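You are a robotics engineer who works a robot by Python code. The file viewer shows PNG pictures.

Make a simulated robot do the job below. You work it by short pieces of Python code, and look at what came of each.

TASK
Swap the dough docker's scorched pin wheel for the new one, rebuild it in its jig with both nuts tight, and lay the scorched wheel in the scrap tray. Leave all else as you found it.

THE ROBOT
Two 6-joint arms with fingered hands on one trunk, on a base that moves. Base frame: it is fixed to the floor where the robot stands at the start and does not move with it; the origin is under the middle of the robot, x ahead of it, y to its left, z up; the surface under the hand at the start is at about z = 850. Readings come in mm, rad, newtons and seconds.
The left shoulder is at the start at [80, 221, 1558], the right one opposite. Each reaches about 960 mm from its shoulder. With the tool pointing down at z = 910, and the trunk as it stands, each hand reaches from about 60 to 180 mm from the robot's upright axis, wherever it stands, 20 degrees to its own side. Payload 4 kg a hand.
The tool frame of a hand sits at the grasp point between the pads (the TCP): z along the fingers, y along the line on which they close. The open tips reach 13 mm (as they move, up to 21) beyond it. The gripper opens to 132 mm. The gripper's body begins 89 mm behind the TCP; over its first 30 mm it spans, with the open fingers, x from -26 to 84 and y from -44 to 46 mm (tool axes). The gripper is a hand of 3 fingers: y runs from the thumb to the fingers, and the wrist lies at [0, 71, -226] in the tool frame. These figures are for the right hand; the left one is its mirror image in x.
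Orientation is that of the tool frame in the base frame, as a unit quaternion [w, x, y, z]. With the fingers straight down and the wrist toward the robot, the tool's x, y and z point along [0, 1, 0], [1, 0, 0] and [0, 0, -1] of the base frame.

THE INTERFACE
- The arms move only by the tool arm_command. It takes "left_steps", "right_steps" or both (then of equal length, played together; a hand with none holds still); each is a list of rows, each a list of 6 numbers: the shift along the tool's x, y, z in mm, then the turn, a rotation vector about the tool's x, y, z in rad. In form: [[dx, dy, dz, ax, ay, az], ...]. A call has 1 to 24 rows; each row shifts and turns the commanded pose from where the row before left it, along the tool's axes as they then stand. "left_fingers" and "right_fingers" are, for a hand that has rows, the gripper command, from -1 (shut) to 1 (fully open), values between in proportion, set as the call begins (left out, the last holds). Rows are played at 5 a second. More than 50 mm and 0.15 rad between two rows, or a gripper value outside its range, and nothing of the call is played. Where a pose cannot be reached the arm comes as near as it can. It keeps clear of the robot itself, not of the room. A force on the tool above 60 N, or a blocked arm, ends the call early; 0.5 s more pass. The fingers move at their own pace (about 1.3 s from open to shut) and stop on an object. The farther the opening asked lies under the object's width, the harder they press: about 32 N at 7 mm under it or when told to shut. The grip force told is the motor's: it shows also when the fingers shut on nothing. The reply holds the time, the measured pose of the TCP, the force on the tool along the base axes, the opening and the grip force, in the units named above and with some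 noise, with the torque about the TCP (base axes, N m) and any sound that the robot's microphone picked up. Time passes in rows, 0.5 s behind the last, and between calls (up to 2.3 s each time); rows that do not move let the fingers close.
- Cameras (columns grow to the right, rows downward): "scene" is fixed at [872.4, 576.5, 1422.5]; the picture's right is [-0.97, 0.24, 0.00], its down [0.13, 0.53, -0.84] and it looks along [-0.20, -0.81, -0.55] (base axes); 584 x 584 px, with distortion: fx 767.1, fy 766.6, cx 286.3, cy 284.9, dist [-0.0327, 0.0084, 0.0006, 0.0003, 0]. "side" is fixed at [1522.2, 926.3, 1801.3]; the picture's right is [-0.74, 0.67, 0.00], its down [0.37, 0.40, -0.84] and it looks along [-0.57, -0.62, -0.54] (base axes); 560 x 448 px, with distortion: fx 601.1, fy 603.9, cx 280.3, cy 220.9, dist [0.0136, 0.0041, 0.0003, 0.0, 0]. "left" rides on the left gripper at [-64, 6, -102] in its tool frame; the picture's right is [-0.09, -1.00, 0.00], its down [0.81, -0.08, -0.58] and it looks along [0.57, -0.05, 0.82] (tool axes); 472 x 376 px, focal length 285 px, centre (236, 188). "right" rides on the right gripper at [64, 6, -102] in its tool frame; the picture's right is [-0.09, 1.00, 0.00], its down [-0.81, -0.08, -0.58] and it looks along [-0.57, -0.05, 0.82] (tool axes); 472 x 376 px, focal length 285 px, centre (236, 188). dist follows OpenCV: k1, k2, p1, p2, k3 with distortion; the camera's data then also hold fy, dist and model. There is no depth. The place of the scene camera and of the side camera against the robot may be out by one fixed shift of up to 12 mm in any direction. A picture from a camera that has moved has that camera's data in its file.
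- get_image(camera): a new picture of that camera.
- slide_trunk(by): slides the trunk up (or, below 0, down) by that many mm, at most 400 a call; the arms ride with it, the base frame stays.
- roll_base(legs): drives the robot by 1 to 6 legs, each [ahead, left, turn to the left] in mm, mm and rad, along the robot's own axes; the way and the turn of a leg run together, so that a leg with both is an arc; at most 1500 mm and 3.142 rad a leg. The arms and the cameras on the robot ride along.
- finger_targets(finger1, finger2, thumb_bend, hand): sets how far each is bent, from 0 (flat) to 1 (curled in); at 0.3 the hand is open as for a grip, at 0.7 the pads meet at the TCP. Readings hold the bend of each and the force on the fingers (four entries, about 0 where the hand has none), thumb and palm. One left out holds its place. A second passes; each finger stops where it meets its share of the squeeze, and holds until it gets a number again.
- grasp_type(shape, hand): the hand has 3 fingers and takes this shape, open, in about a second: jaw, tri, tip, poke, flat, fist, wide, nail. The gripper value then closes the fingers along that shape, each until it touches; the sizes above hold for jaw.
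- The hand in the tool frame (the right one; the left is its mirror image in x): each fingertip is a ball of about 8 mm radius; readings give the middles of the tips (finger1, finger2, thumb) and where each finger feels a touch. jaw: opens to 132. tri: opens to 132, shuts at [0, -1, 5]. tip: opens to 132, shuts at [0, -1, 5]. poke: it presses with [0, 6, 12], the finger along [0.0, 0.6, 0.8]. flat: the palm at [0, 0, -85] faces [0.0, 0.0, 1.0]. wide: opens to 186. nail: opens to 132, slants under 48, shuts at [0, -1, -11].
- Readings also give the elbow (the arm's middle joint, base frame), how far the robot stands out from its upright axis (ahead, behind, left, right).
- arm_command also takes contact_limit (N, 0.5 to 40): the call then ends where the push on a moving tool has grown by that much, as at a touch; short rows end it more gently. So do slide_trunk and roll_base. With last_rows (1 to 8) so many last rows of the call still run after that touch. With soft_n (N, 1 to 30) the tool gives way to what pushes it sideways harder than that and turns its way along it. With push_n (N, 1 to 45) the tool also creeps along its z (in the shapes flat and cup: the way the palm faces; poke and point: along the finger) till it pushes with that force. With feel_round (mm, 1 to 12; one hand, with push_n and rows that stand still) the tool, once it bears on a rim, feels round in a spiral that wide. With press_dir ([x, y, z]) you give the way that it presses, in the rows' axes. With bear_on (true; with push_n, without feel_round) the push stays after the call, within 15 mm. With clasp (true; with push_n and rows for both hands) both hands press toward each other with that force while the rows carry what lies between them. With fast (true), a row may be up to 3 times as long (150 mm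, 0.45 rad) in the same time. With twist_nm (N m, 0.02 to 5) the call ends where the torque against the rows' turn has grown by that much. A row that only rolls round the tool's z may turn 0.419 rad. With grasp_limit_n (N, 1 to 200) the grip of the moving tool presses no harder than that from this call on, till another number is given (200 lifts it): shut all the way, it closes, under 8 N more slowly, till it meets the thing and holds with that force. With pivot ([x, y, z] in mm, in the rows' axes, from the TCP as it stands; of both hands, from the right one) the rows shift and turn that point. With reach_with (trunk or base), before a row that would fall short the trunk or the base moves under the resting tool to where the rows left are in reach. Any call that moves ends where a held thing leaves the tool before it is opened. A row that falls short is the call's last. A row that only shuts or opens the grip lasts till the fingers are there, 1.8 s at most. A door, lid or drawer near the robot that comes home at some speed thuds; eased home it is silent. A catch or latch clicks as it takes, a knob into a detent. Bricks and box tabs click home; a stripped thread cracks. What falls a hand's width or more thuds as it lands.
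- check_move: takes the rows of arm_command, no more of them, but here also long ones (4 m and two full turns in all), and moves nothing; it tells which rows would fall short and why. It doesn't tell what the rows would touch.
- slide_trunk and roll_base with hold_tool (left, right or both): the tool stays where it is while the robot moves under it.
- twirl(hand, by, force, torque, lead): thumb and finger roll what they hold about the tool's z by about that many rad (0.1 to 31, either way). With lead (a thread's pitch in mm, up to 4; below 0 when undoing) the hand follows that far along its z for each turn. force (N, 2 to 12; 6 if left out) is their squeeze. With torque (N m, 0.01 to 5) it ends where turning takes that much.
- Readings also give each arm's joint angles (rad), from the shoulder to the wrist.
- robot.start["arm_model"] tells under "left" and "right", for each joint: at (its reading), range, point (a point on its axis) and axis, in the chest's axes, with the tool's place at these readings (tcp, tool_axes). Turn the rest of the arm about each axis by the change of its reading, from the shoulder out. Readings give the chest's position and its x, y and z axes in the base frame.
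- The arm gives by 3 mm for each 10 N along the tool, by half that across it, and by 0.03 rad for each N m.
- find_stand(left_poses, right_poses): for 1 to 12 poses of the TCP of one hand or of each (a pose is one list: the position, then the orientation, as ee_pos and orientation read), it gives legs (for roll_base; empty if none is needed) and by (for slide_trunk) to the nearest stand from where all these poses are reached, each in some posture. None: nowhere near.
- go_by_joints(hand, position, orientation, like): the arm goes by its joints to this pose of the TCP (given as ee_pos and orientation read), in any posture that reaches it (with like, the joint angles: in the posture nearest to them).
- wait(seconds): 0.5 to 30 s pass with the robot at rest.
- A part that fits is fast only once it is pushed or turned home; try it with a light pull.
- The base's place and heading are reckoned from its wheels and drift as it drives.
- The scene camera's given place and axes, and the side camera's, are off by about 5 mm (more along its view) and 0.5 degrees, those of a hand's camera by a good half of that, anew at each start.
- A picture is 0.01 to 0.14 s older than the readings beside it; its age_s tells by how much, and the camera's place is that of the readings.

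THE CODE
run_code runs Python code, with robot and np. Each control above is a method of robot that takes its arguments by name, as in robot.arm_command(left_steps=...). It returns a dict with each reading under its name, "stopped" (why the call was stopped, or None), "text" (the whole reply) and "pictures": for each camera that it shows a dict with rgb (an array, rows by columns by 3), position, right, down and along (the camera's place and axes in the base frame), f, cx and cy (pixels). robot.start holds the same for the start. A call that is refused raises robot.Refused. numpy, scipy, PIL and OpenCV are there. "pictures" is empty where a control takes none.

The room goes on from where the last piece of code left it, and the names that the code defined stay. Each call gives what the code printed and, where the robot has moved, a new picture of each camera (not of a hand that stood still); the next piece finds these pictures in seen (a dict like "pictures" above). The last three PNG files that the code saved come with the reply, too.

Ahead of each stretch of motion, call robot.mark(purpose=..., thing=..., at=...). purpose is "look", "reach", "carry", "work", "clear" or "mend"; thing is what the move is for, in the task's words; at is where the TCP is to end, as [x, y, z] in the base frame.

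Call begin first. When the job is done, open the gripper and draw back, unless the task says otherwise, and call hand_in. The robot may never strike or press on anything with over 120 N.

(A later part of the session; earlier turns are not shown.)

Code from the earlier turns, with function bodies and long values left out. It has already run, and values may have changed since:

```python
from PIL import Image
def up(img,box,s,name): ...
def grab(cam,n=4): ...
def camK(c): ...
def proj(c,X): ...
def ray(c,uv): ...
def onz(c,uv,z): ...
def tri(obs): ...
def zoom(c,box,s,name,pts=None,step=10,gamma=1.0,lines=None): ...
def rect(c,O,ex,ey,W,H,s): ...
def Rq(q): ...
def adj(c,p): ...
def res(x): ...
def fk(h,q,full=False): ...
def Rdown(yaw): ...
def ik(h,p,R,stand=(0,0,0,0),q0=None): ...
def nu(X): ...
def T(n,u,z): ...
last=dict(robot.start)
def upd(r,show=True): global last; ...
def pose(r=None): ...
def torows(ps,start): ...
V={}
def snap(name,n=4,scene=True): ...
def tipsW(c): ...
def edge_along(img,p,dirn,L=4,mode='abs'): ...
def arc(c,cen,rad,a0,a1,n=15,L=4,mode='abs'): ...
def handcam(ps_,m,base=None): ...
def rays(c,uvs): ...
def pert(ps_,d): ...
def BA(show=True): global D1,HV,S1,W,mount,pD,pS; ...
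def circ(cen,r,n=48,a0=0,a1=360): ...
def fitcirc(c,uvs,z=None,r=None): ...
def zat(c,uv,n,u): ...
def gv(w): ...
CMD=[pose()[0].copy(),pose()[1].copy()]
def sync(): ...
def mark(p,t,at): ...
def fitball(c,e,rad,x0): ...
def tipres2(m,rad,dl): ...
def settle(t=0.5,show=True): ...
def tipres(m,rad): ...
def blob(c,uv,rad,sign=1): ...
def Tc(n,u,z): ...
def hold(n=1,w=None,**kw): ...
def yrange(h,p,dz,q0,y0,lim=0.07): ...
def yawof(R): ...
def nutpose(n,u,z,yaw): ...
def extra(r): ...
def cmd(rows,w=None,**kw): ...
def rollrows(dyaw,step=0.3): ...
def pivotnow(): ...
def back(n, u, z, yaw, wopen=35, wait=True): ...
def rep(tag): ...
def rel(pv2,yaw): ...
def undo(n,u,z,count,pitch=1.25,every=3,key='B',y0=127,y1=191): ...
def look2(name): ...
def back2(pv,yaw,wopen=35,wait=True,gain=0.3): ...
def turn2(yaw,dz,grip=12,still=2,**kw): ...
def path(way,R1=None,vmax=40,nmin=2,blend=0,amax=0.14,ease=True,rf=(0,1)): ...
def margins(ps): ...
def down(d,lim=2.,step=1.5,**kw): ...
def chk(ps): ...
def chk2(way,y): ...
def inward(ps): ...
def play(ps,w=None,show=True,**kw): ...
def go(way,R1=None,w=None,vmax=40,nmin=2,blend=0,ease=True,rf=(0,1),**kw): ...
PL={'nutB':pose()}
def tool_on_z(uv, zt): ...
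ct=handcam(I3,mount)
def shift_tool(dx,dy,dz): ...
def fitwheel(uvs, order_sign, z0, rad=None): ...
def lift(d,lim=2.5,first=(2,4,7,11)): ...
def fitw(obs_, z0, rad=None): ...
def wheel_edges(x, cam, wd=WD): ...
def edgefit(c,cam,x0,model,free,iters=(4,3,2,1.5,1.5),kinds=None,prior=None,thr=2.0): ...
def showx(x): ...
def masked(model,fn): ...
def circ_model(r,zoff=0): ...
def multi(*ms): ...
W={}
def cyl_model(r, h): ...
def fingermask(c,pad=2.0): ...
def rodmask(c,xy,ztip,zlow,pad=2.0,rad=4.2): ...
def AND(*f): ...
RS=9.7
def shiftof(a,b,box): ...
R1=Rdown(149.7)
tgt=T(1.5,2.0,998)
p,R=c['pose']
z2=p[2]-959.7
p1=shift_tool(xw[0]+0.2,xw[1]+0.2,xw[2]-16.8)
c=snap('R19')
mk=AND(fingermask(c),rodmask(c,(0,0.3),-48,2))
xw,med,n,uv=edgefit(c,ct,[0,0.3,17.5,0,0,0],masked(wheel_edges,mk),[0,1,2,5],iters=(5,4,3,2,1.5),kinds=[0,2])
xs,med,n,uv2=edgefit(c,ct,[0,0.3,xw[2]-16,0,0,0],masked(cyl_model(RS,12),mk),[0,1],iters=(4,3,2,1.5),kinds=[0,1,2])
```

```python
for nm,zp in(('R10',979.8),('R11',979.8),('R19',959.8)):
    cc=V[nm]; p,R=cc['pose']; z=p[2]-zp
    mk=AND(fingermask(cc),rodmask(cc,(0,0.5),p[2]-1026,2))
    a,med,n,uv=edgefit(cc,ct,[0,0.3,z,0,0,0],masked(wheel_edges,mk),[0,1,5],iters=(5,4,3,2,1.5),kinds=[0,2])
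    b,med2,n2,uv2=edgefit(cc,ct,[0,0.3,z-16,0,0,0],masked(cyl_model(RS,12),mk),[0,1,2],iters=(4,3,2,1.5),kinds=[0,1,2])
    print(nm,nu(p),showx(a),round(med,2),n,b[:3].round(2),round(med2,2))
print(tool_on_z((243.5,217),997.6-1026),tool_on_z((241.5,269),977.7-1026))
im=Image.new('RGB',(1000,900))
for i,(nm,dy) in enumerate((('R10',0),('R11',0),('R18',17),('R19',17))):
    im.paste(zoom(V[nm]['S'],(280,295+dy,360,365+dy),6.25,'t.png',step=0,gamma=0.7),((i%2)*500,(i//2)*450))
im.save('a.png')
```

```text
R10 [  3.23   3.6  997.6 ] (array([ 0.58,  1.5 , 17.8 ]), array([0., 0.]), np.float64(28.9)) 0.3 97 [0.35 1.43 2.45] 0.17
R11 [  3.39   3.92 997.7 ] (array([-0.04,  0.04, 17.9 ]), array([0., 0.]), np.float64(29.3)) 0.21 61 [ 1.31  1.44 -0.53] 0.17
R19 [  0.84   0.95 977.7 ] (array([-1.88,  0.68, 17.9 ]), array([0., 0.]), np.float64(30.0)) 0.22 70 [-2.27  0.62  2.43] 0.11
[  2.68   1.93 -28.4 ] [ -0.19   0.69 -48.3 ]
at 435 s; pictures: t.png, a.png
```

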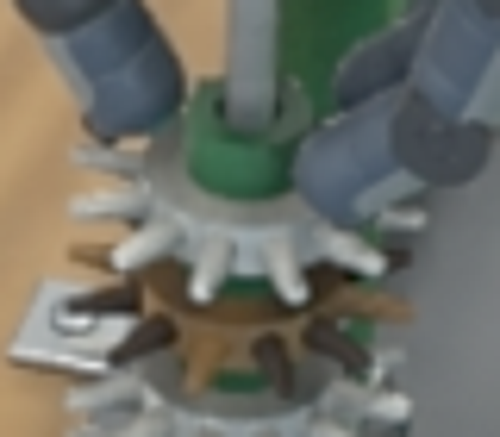

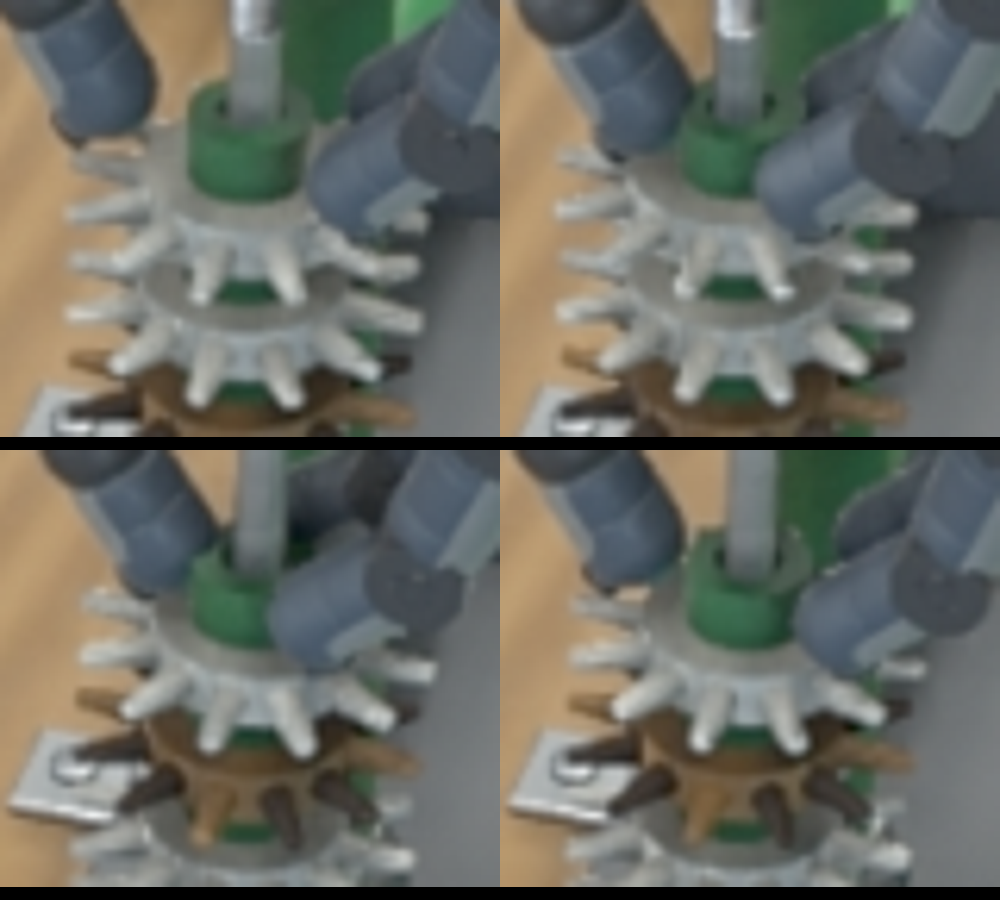

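```python
p1=shift_tool(-1.9,0.6,0)
r=play([(p1+[0,0,-z],CMD[1]) for z in (0.3,0.8,1.3,1.8,2.3,2.8)],contact_limit=1.5); print(last['right_touch'])
r=hold(3,w=0,grasp_limit_n=6); print(last['right_touch'])
c=snap('R20')
print([shiftof(V['R11'],c,bx) for bx in((210,190,226,207),(179,131,196,144),(224,118,242,134))])
zoom(c,(160,90,330,250),5.5,'a.png',step=20,gamma=0.7)
zoom(c['S'],(270,270,380,380),8,'b.png',step=20,gamma=0.7)
```

```text
t 436.3 nu [  0.75   2.51 976.8 ] yaw 149.6 tilt [-0.1 -0.2] F [0.2, 0.1, 0.5] T [0.03, -0.01, -0.04] w 22.3 g 0.1 stop: stopped in row 6 (right hand): the force on the tool changed by as much as was asked; the commanded pose now lies on the row's line, as far along as the tool got
   meas-cmd [0. 0. 0.] tips [[11.6, 18.2, 5.1], [-11.7, 19.4, 4.8], [-0.2, -18.7, 4.2]] ff [0.0, 0.1, 0.0, 0.0, 0.3, 0.1] chest z 1582.6
    ["right joints allow a turn about the tool's z of: [1.047, -0.873]", "stopped in row 6 (right hand): the force on the tool changed by as much as was asked; the commanded pose now lies on the row's line, as far along as the tool got"]
Traceback (most recent call last):
  File "code96", line 2, in <module>
    r=play([(p1+[0,0,-z],CMD[1]) for z in (0.3,0.8,1.3,1.8,2.3,2.8)],contact_limit=1.5); print(last['right_touch'])
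                                                                                               ~~~~^^^^^^^^^^^^^^^
KeyError: 'right_touch'
at 436 s; pictures: scene, side
```

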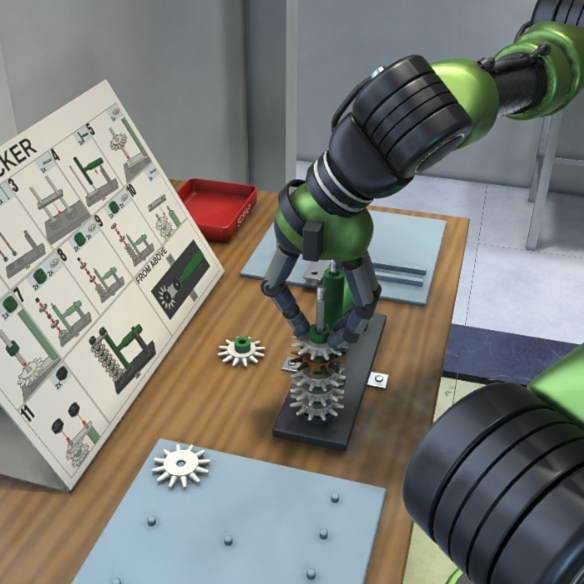

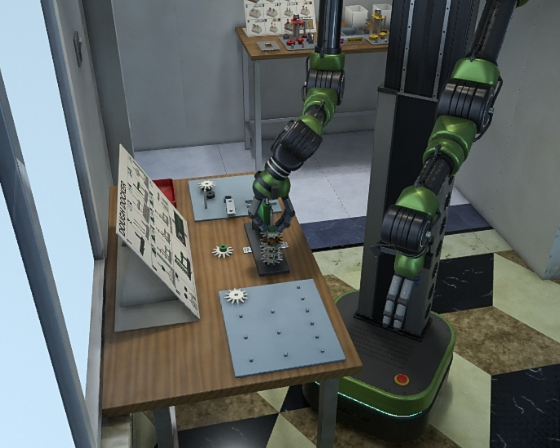

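```python
r=play([(CMD[0]-[0,0,0.5],CMD[1])]*3,w=0,grasp_limit_n=6); print(last.get('right_touch'))
c=snap('R20')
print([shiftof(V['R11'],c,bx) for bx in((210,190,226,207),(179,131,196,144),(224,118,242,134))])
zoom(c,(160,90,330,250),5.5,'a.png',step=20,gamma=0.7)
zoom(c['S'],(270,270,380,380),8,'b.png',step=20,gamma=0.7)
```

```text
t 437.5 nu [  0.03   2.56 978.4 ] yaw 149.6 tilt [-0.1 -0.2] F [-0.1, 0.5, 1.9] T [-0.01, 0.02, -0.01] w 15.5 g 6.2 stop: None
   meas-cmd [-0.72  0.05  2.1 ] tips [[11.9, 16.0, 4.7], [-11.4, 15.1, 5.2], [0.0, -16.1, 4.4]] ff [3.9, 2.3, 0.0, 0.0, 5.7, 0.0] chest z 1582.7
    ["right joints allow a turn about the tool's z of: [1.047, -0.873]"]
[[6.7, 15.3, 14.0], [-6.8, 13.9, 14.2], [-0.2, -16.6, 13.5]]
[(-1.25, 1.0, 0.98), (1.0, -0.5, 0.5), (2.0, 0.5, 0.92)]
at 438 s; pictures: scene, right, side, a.png, b.png
```

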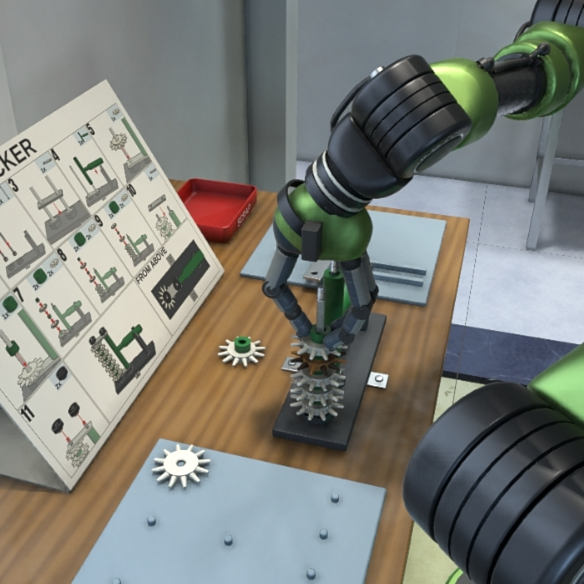

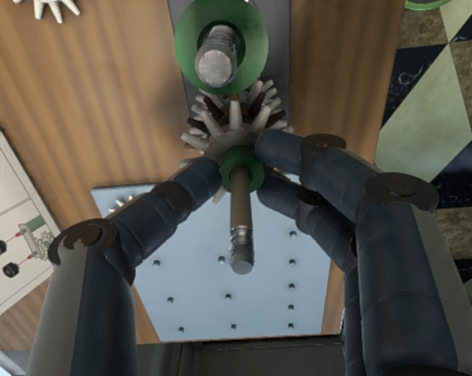

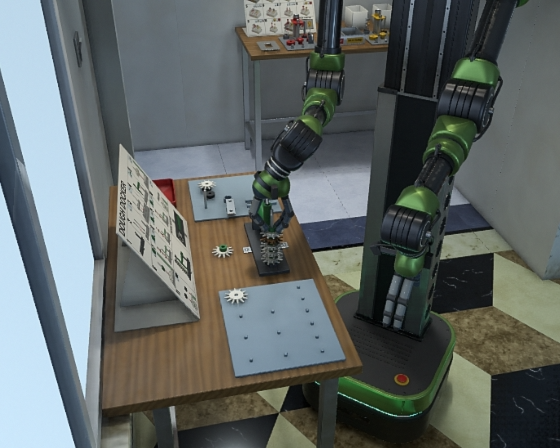

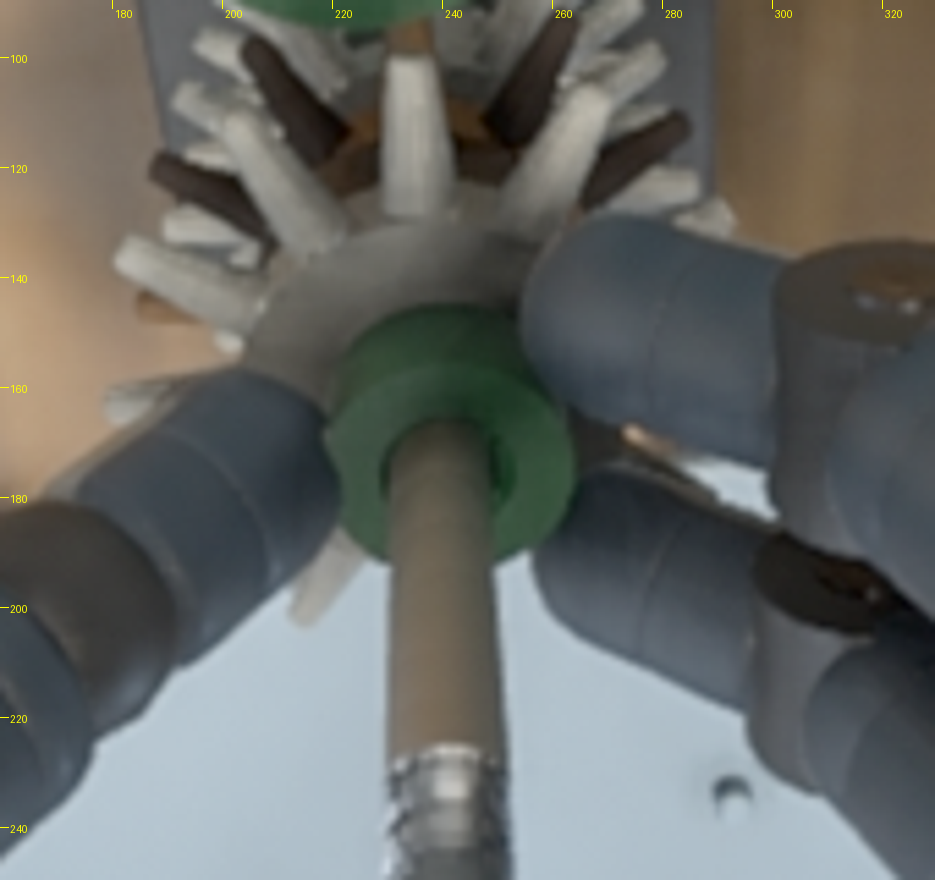

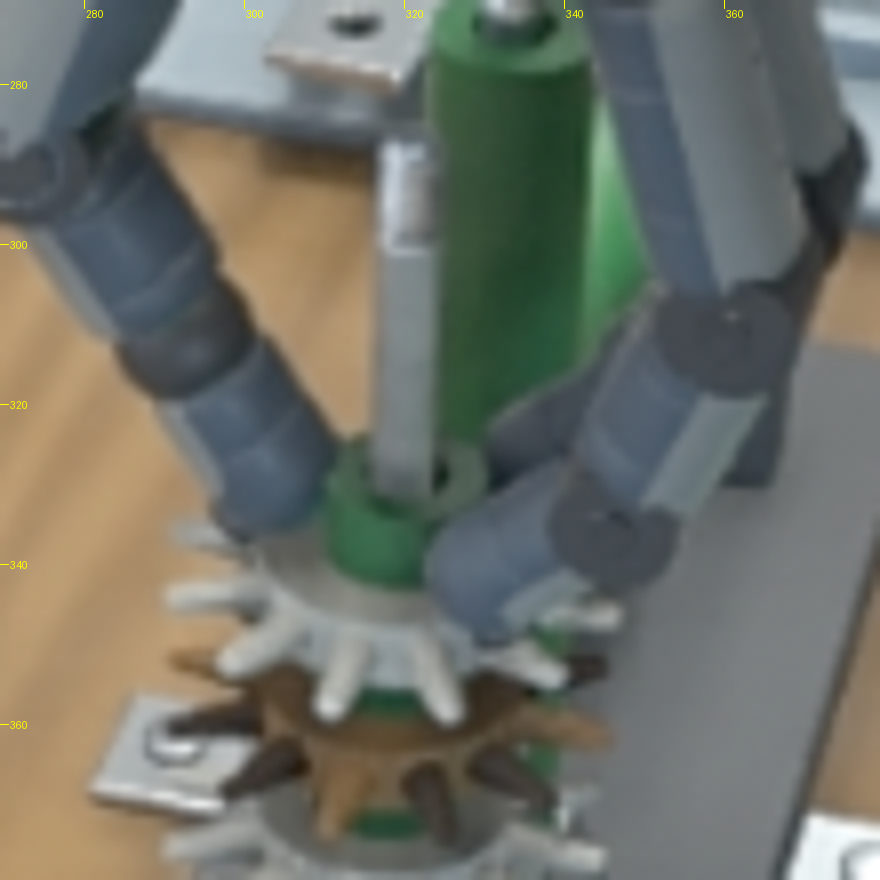

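```python
mark('carry','third pin wheel with its spacer',CMD[0]+[0,0,77])
r=play([(CMD[0]+[0,0,z],CMD[1]) for z in (2,5,9,14,19,24,29,34,39,44)],contact_limit=2.5); print(last.get('right_touch'))
c=snap('R21')
print([shiftof(V['R20'],c,bx) for bx in((208,190,226,207),(179,158,196,170),(224,118,242,134))])
zoom(c,(160,90,330,250),5.5,'a.png',step=20,gamma=0.7)
zoom(c['S'],(270,250,380,360),8,'b.png',step=20,gamma=0.7)
```

```text
t 440.2 nu [   0.63    3.71 1019.6 ] yaw 149.6 tilt [-0.1 -0.2] F [-0.5, -0.3, -0.2] T [0.0, -0.01, 0.04] w 15.9 g 6.1 stop: None
   meas-cmd [-0.12  1.2  -0.7 ] tips [[11.9, 16.0, 4.7], [-11.4, 15.1, 5.2], [0.0, -16.1, 4.4]] ff [2.6, 2.7, 0.0, 0.1, 4.8, 0.0] chest z 1582.6
    ["right joints allow a turn about the tool's z of: [0.873, -0.873]"]
[[7.1, 13.8, 14.1], [-7.3, 14.4, 13.6], [0.1, -16.0, 12.7]]
[(0.0, 0.25, 0.99), (-4.0, 3.25, 0.92), (0.25, -1.0, 0.95)]
at 440 s; pictures: scene, right, side, a.png, b.png
```

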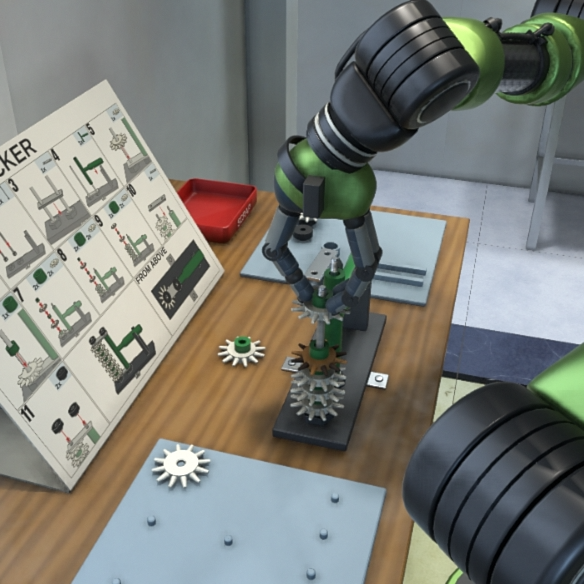

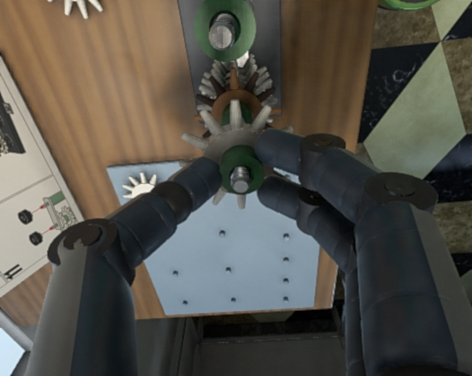

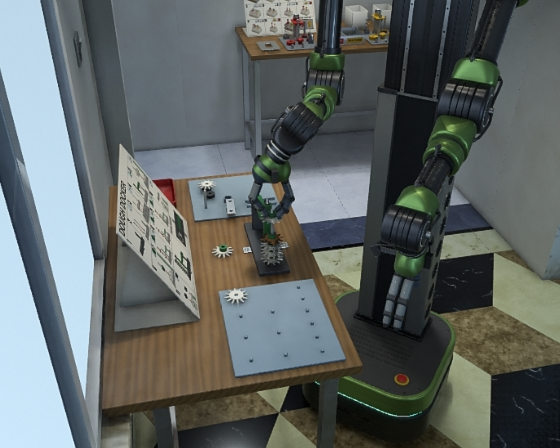

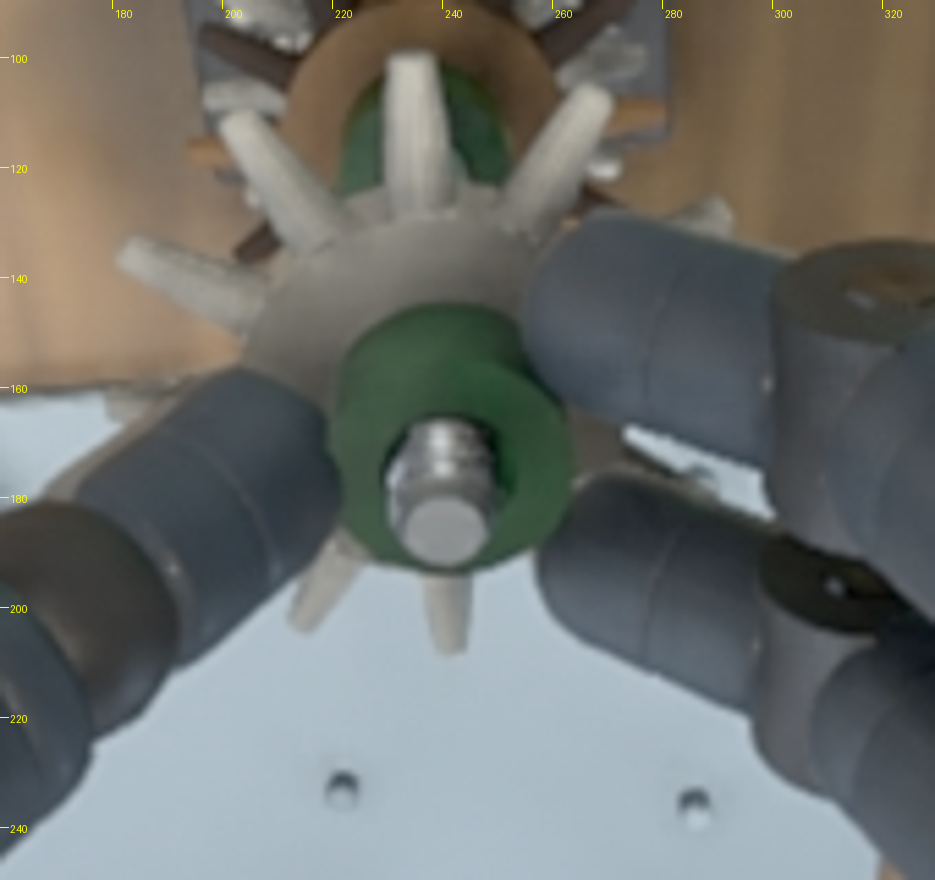

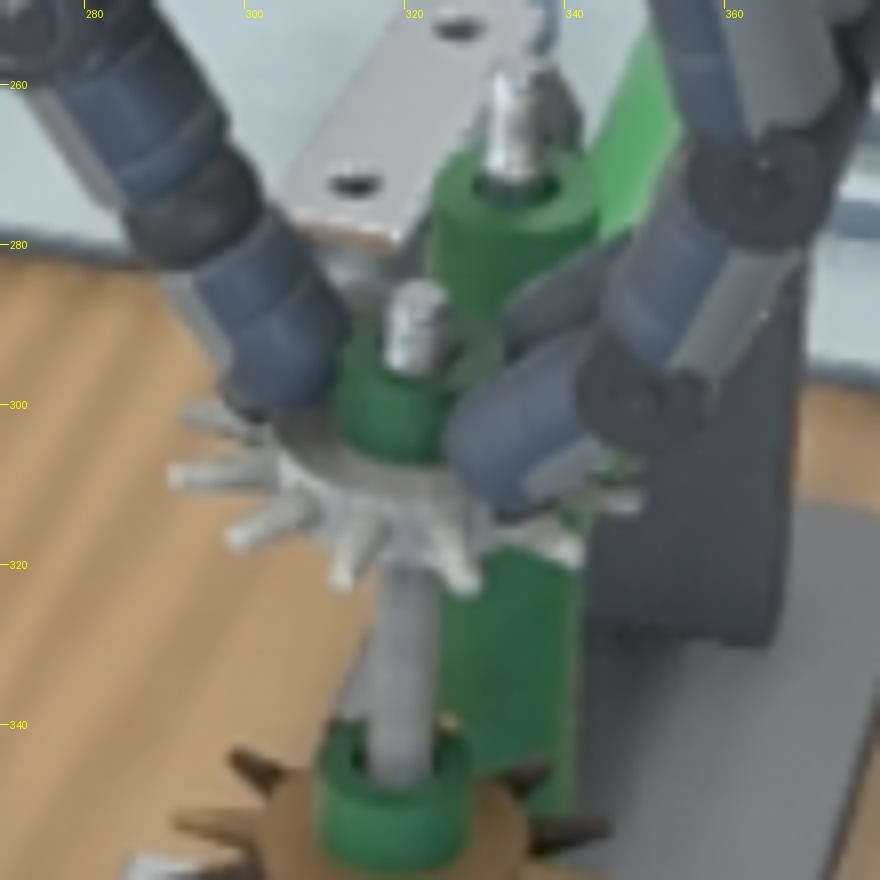

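```python
PL['P3_on']=(CMD[0].copy(),CMD[1].copy())
tgt=T(118,-5,879)
mark('carry','third pin wheel with its spacer',tgt-[0,0,7])
r=play([(CMD[0]+[0,0,z],CMD[1]) for z in (5,10,15,20,25,30)],contact_limit=2.5,show=False); print(r['stopped'])
if not r['stopped']:
    r=go([CMD[0]+[0,0,9],T(20,2,1061),T(78,0,1052),T(115,-4,985),tgt+[0,0,30],tgt],vmax=30,blend=16)
    r=down(11,lim=1.2,step=1.5)
print(last.get('right_touch'))
c=snap('R22')
zoom(c,(140,70,350,270),4.5,'a.png',step=20,gamma=0.7)
```

```text
["right joints allow a turn about the tool's z of: [0.698, -0.873]"]
None
t 444.9 nu [117.95  -4.3  879.6 ] yaw 149.6 tilt [-0.1 -0.2] F [-0.7, 0.0, -0.2] T [-0.01, -0.01, 0.0] w 15.8 g 5.4 stop: None
   meas-cmd [-0.05  0.7   0.6 ] tips [[11.9, 16.0, 4.7], [-11.4, 15.1, 5.2], [0.0, -16.1, 4.4]] ff [2.2, 2.5, 0.0, 0.0, 4.3, 0.1] chest z 1582.1
    ["right joints allow a turn about the tool's z of: [1.396, -0.698]"]
t 446.9 nu [119.98  -5.21 873.2 ] yaw 149.6 tilt [-0.1 -0.2] F [-0.2, 0.7, 1.0] T [0.01, 0.01, -0.01] w 15.9 g 6.1 stop: stopped in row 7 (right hand): the force on the tool changed by as much as was asked; the commanded pose now lies on the row's line, as far along as the tool got
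   meas-cmd [0. 0. 0.] tips [[11.9, 16.0, 4.7], [-11.4, 15.1, 5.2], [0.0, -16.1, 4.4]] ff [3.8, 2.4, 0.0, 0.0, 4.6, 0.0] chest z 1582.1
    ["right joints allow a turn about the tool's z of: [1.222, -0.698]", "stopped in row 7 (right hand): the force on the tool changed by as much as was asked; the commanded pose now lies on the row's line, as far along as the tool got"]
[[6.4, 14.3, 13.7], [-6.9, 14.1, 14.1], [-0.3, -16.4, 13.9]]
at 447 s; pictures: scene, right, side, a.png
```

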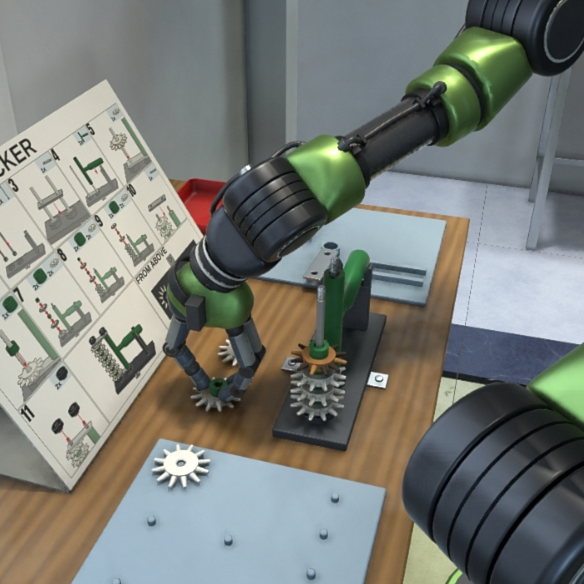

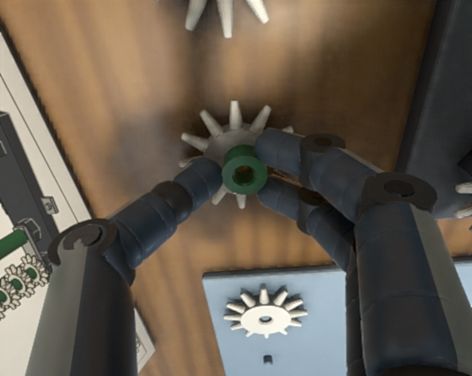

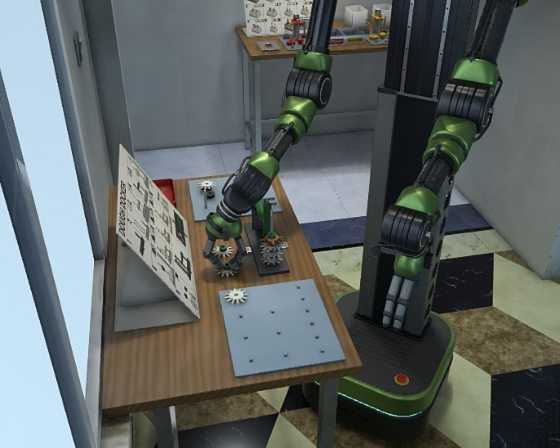

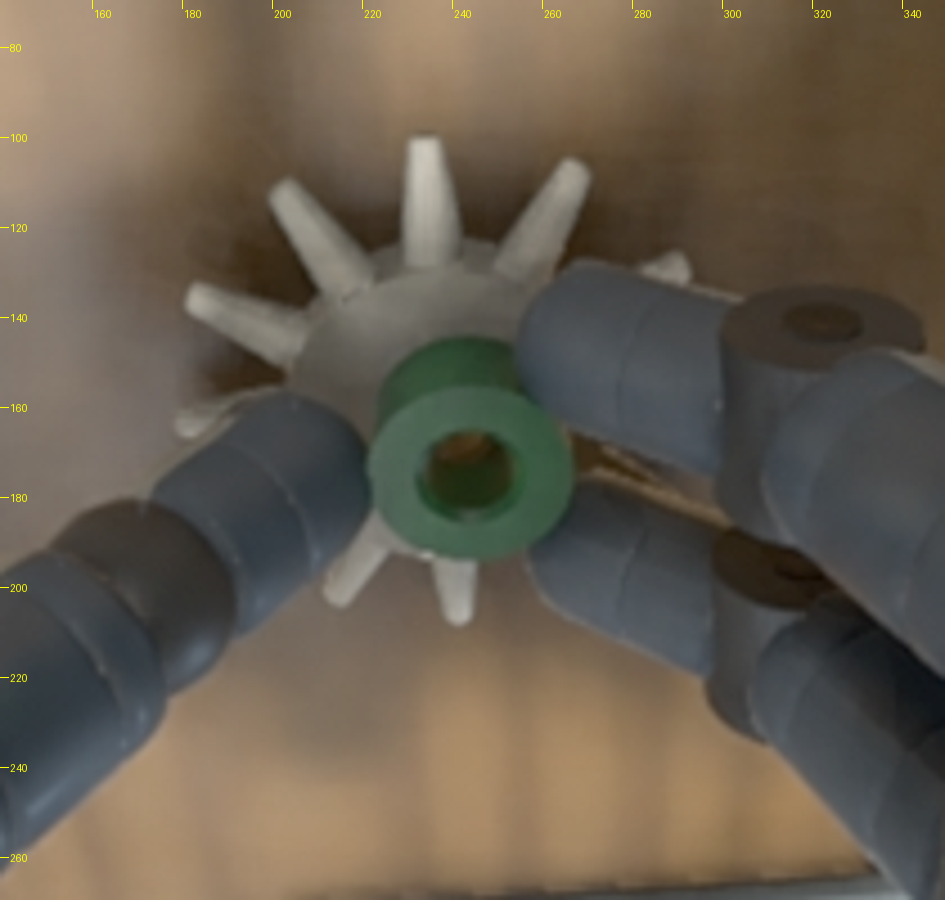

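```python
def ph(x): return (np.degrees(x[5])+15)%30-15
def fitpair(c,x0,rod=False,free=(0,1,2,5),spacer=True,it=(5,4,3,2,1.5)):
    p,R=c['pose']; mk=fingermask(c)
    if rod: mk=AND(mk,rodmask(c,x0[:2],p[2]-1026,x0[2]-(16 if spacer else 4)))
    xw,med,n,uv=edgefit(c,ct,x0,masked(wheel_edges,mk),list(free),iters=it,kinds=[0,2]); print('wheel',showx(xw),round(med,2),n,nu(p+R@xw[:3]))
    xs=None
    if spacer:
        xs,med,n,uv2=edgefit(c,ct,[xw[0],xw[1]+0.7,xw[2]-16,0,0,0],masked(cyl_model(RS,12),mk),[0,1],iters=(5,4,3,2,1.5),kinds=[0,1,2]); print('spacer',xs[:3].round(2),round(med,2),n,nu(p+R@xs[:3])); uv=np.r_[uv,uv2]
    return xw,xs,uv
PL['P3']=(CMD[0].copy(),CMD[1].copy())
mark('clear','third pin wheel with its spacer',CMD[0]+[0,0,25])
r=play([(CMD[0]+[0,0,z],CMD[1]) for z in (0.3,1,3,8,16,25)],w=26)
c=snap('R23'); xw,xs,uv=fitpair(c,[-0.3,0,42.5,0,0,0])
p,R=c['pose']; W['W3']=(p+R@xw[:3],yawof(R)-ph(xw)); W['S2']=p+R@xs[:3]
zoom(c,(160,70,330,230),5.5,'a.png',step=20,gamma=0.7,pts=uv)
R1=Rdown(150); tgt=T(1.0,2.2,980)-R1@np.array([0,2.3,0])
mark('reach','last spacer',tgt-[0,0,20])
r=go([CMD[0]+[0,0,40],T(98,-3,1030),T(52,0,1062),T(6,2,1060),tgt+[0,0,55],tgt],R1,vmax=40,blend=16)
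c=snap('R24'); p,R=c['pose']
xw,xs,uv=fitpair(c,[0,2.3,p[2]-940,0,0,0],rod=True)
zoom(c,(160,70,330,230),5.5,'b.png',step=20,gamma=0.7,pts=uv)
zoom(c['S'],(240,220,400,400),5,'c.png',step=20,gamma=0.7)
```

```text
t 449.4 nu [117.76  -4.76 898.2 ] yaw 149.6 tilt [-0.1 -0.2] F [0.3, -0.5, -0.4] T [0.04, -0.03, -0.02] w 27.2 g 0.1 stop: None
   meas-cmd [-2.22  0.45  0.  ] tips [[12.9, 20.5, 4.6], [-12.0, 20.8, 5.2], [0.4, -22.6, 4.1]] ff [0.1, 0.0, 0.0, 0.0, 0.0, 0.0] chest z 1582.1
    ["right joints allow a turn about the tool's z of: [1.745, -0.698]"]
wheel (array([ 0.41, -0.39, 41.39]), array([0., 0.]), np.float64(1.4)) 0.17 138 [118.06  -5.31 856.81]
spacer [ 0.77  2.04 25.39] 0.18 60 [115.66  -5.6  872.82]
t 452.2 nu [  2.79   2.77 977.6 ] yaw 150.0 tilt [0.1 0.2] F [-0.4, 0.4, 0.4] T [-0.01, 0.01, 0.0] w 27.1 g 0.1 stop: None
   meas-cmd [-0.51  0.57 -2.4 ] tips [[12.9, 20.5, 4.6], [-12.0, 20.8, 5.2], [0.4, -22.6, 4.1]] ff [0.0, 0.0, 0.1, 0.1, 0.0, 0.1] chest z 1582.9
    ["right joints allow a turn about the tool's z of: [1.047, -0.873]"]
wheel (array([ 0.21,  0.95, 38.13]), array([0., 0.]), np.float64(0.6)) 0.19 117 [  1.92   2.69 939.47]
spacer [ 0.51  0.96 22.13] 0.09 50 [  1.88   2.33 955.47]
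at 452 s; pictures: scene, right, side, a.png, b.png, c.png
```

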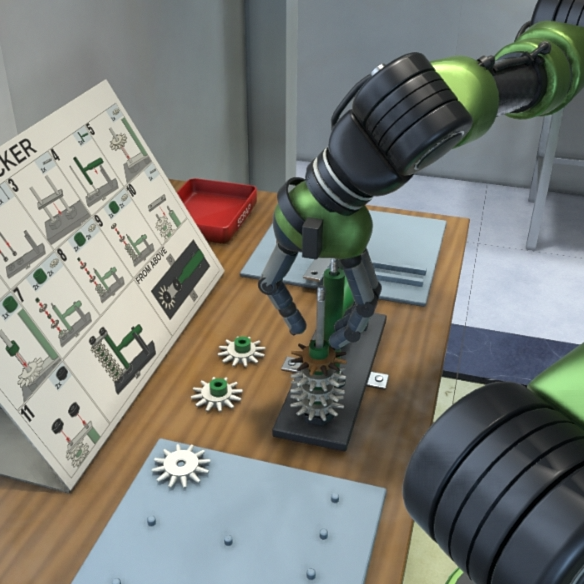

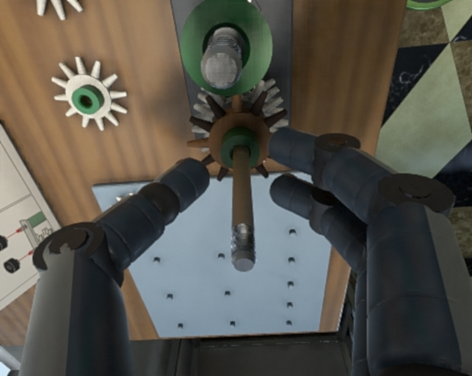

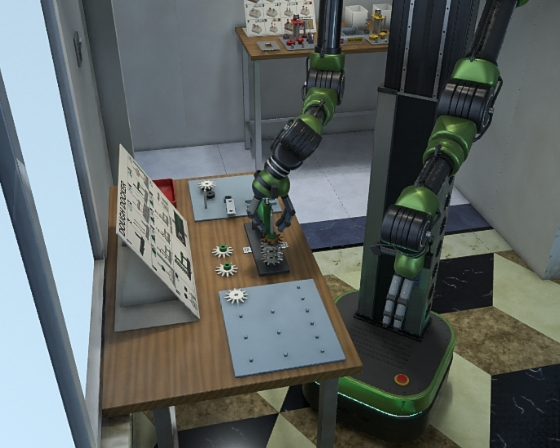

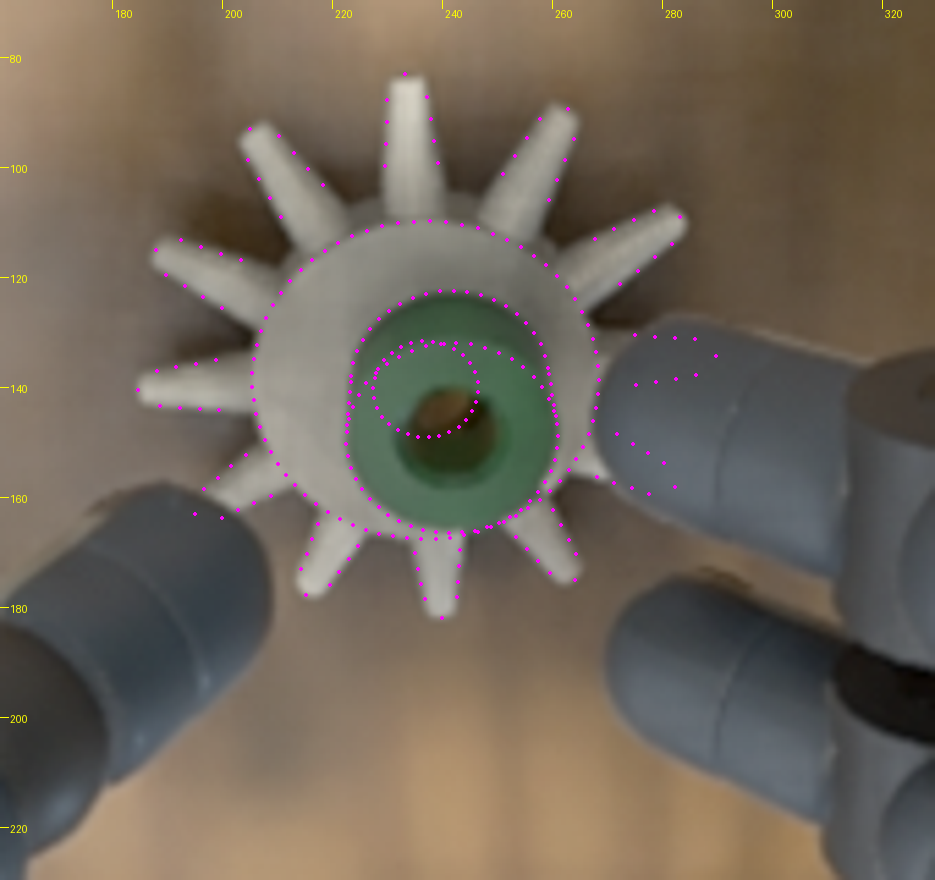

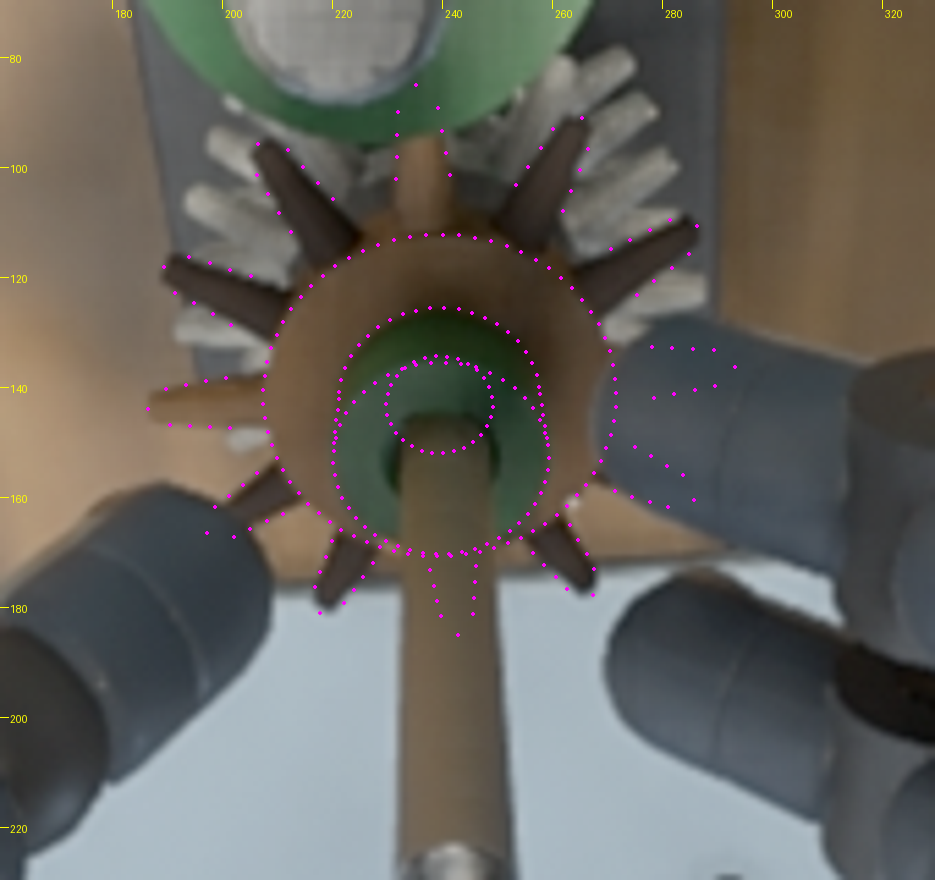

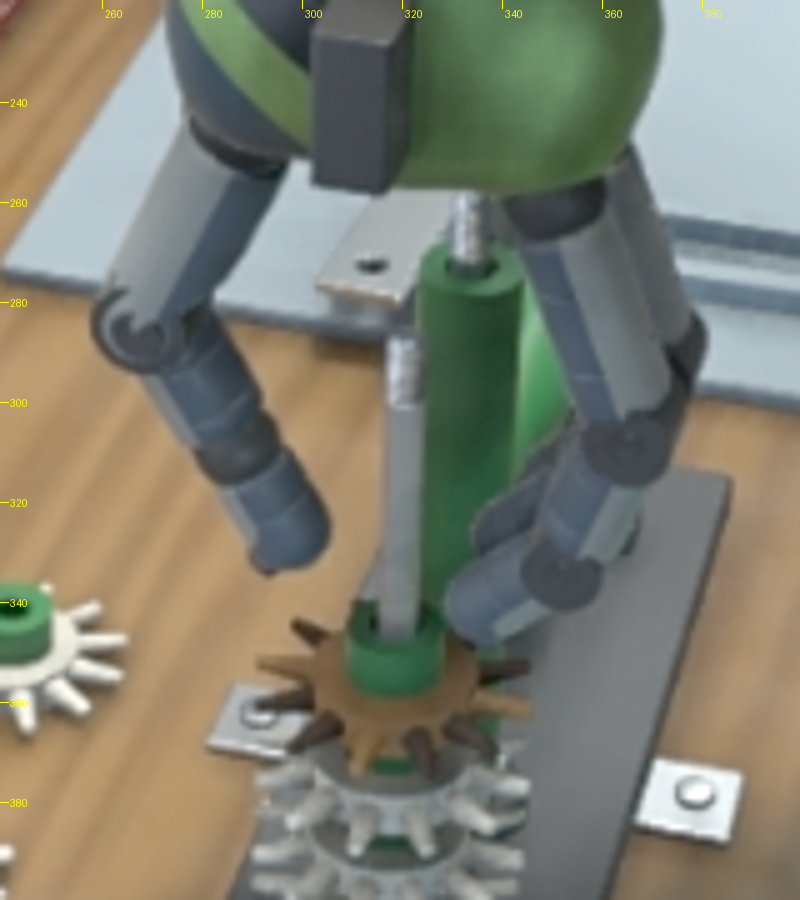

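```python
def fitsp(c,x0,rod=False,free=(0,1,2),show=True):
    p,R=c['pose']; mk=fingermask(c)
    if rod: mk=AND(mk,rodmask(c,x0[:2],p[2]-1026,x0[2]))
    xs,med,n,uv=edgefit(c,ct,[*x0[:3],0,0,0],masked(cyl_model(RS,12),mk),list(free),iters=(5,4,3,2,1.5),kinds=[0,1,2])
    if show: print('spacer',xs[:3].round(2),np.degrees(xs[3:5]).round(1),round(med,2),n,nu(p+R@xs[:3]))
    return xs,uv
p1=shift_tool(0.2,xs[1]-2.4,xw[2]-18.7)
r=go(p1,nmin=4,w=21,contact_limit=2.0)
c=snap('R25'); p,R=c['pose']
xs,uv=fitsp(c,[0,2.4,p[2]-955.5],rod=True,free=(0,1))
xs,uv=fitsp(c,xs,rod=True)
xw,_,uvw=fitpair(c,[0,2.4,p[2]-939.5,0,0,0],rod=True)
zoom(c,(160,90,330,250),5.5,'a.png',step=20,gamma=0.6,pts=uv)
zoom(c['S'],(270,290,380,400),8,'b.png',step=20,gamma=0.7)
```

```text
t 453.6 nu [  3.55   2.05 960.1 ] yaw 150.0 tilt [0.1 0.2] F [-0.3, -0.9, 0.0] T [0.02, 0.01, 0.01] w 21.6 g 0.0 stop: None
   meas-cmd [-1.19  0.05 -0.47] tips [[12.3, 19.3, 5.9], [-12.2, 18.6, 5.3], [0.2, -19.9, 3.6]] ff [0.0, 0.1, 0.0, 0.1, 0.0, 0.0] chest z 1582.8
    ["right joints allow a turn about the tool's z of: [1.222, -0.873]"]
spacer [-0.36  2.29  4.6 ] [0. 0.] 0.09 48 [  1.27   2.42 955.5 ]
spacer [-0.42  2.29  4.7 ] [0. 0.] 0.09 48 [  1.27   2.49 955.39]
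wheel (array([ 0.51,  2.26, 18.73]), array([0., 0.]), np.float64(0.8)) 0.19 68 [  1.33   1.6  941.37]
spacer [0.79 2.36 2.73] 0.12 47 [  1.2    1.27 957.37]
at 454 s; pictures: scene, right, side, a.png, b.png
```

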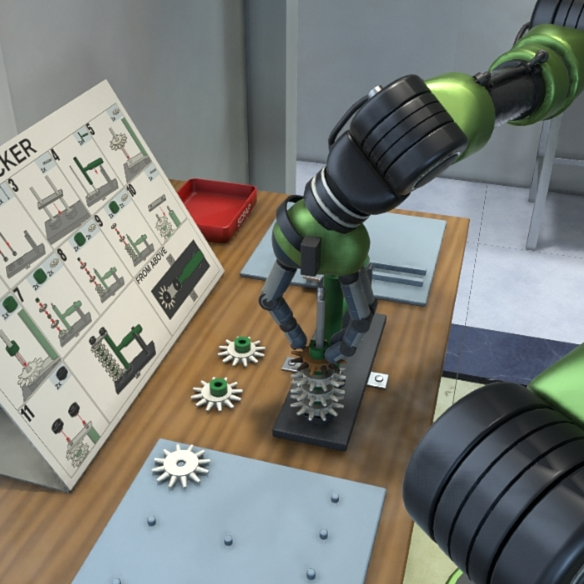

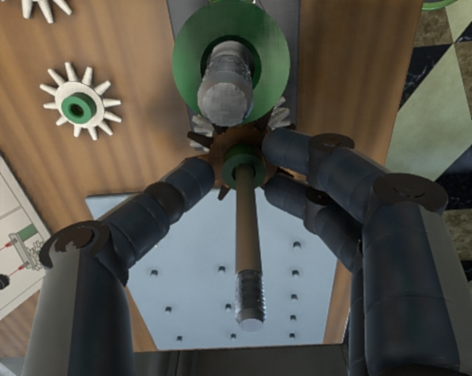

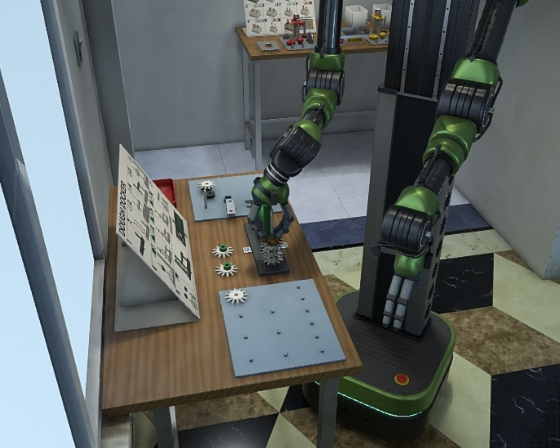

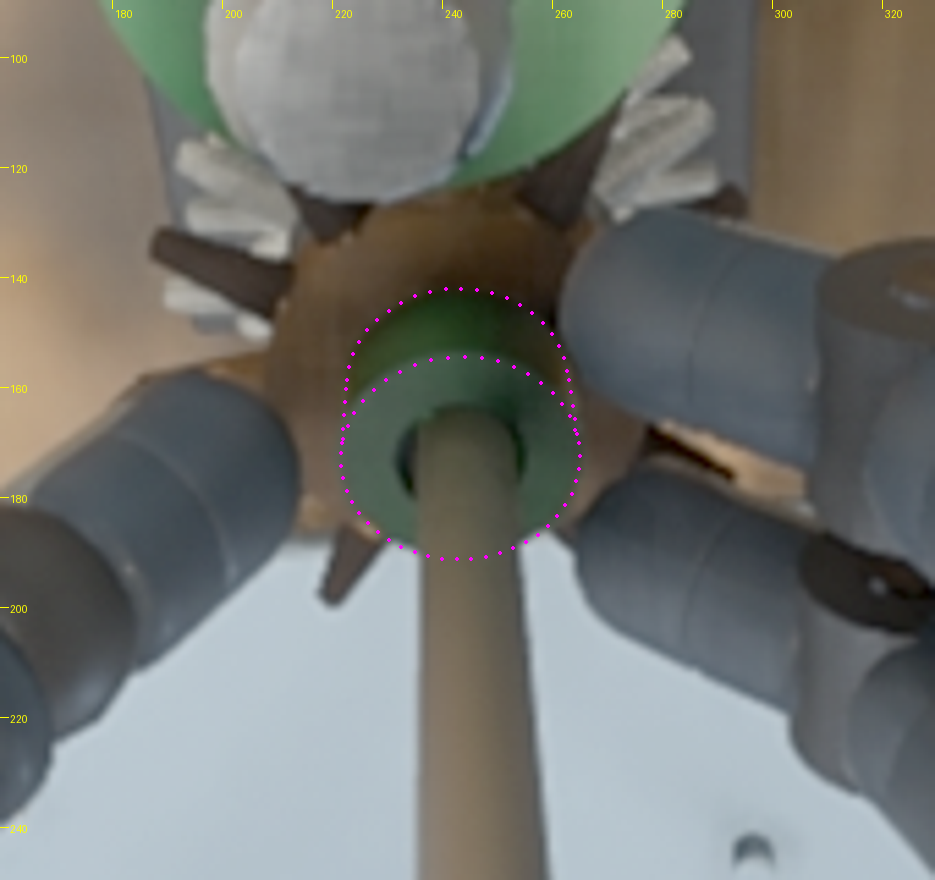

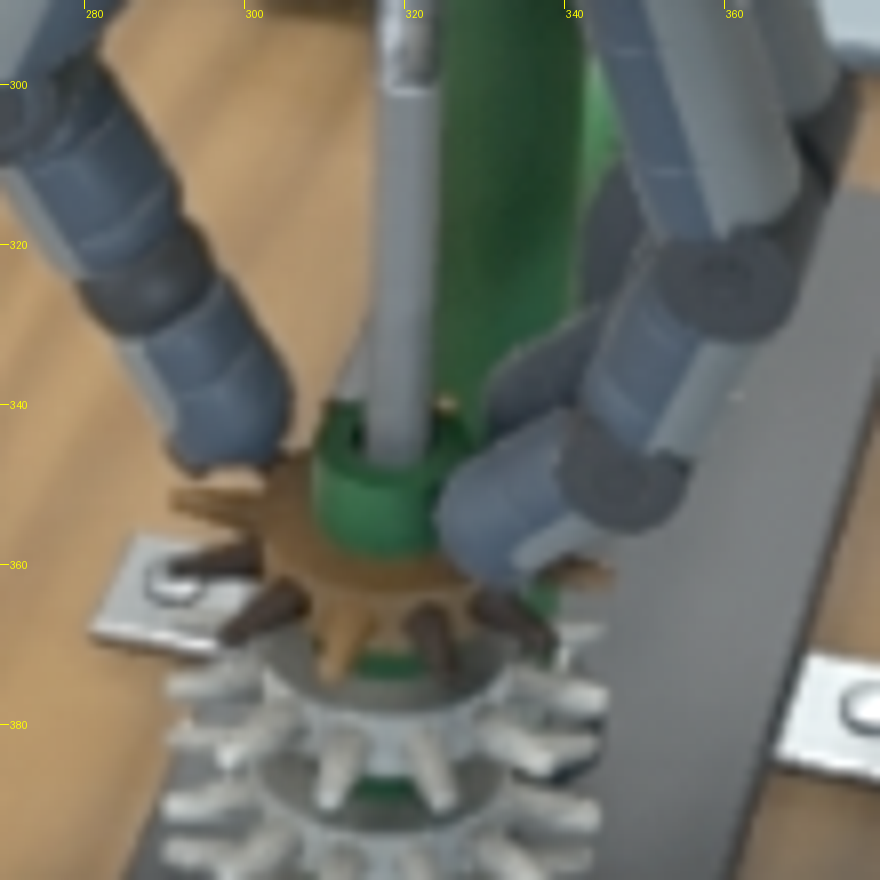

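```python
p1=shift_tool(-0.1,0,1.3)
r=play([(p1,CMD[1])]*3,w=8.5,grasp_limit_n=8); print(last.get('right_touch'))
c=snap('R26'); p,R=c['pose']
xs,uv=fitsp(c,[0,2.4,3.4],rod=True,free=(0,1))
zoom(c,(160,90,330,250),5.5,'a.png',step=20,gamma=0.6,pts=uv)
zoom(c['S'],(270,290,380,400),8,'b.png',step=20,gamma=0.7)
```

```text
t 454.7 nu [  3.14   2.97 958.4 ] yaw 150.0 tilt [0.1 0.2] F [0.0, -0.6, 1.3] T [-0.01, -0.01, -0.01] w 12.5 g 8.0 stop: None
   meas-cmd [-1.61  0.87 -0.87] tips [[12.0, 12.4, 5.7], [-11.8, 12.9, 5.1], [-0.1, -13.8, 3.0]] ff [3.9, 3.8, 0.0, 0.1, 6.3, 0.0] chest z 1582.8
    ["right joints allow a turn about the tool's z of: [1.222, -0.873]"]
[[7.0, 9.6, 8.1], [-8.0, 9.2, 6.3], [0.6, -8.5, 3.7]]
spacer [-0.86  1.88  3.4 ] [0. 0.] 0.06 14 [  1.26   3.84 955.  ]
at 455 s; pictures: scene, right, side, a.png, b.png
```

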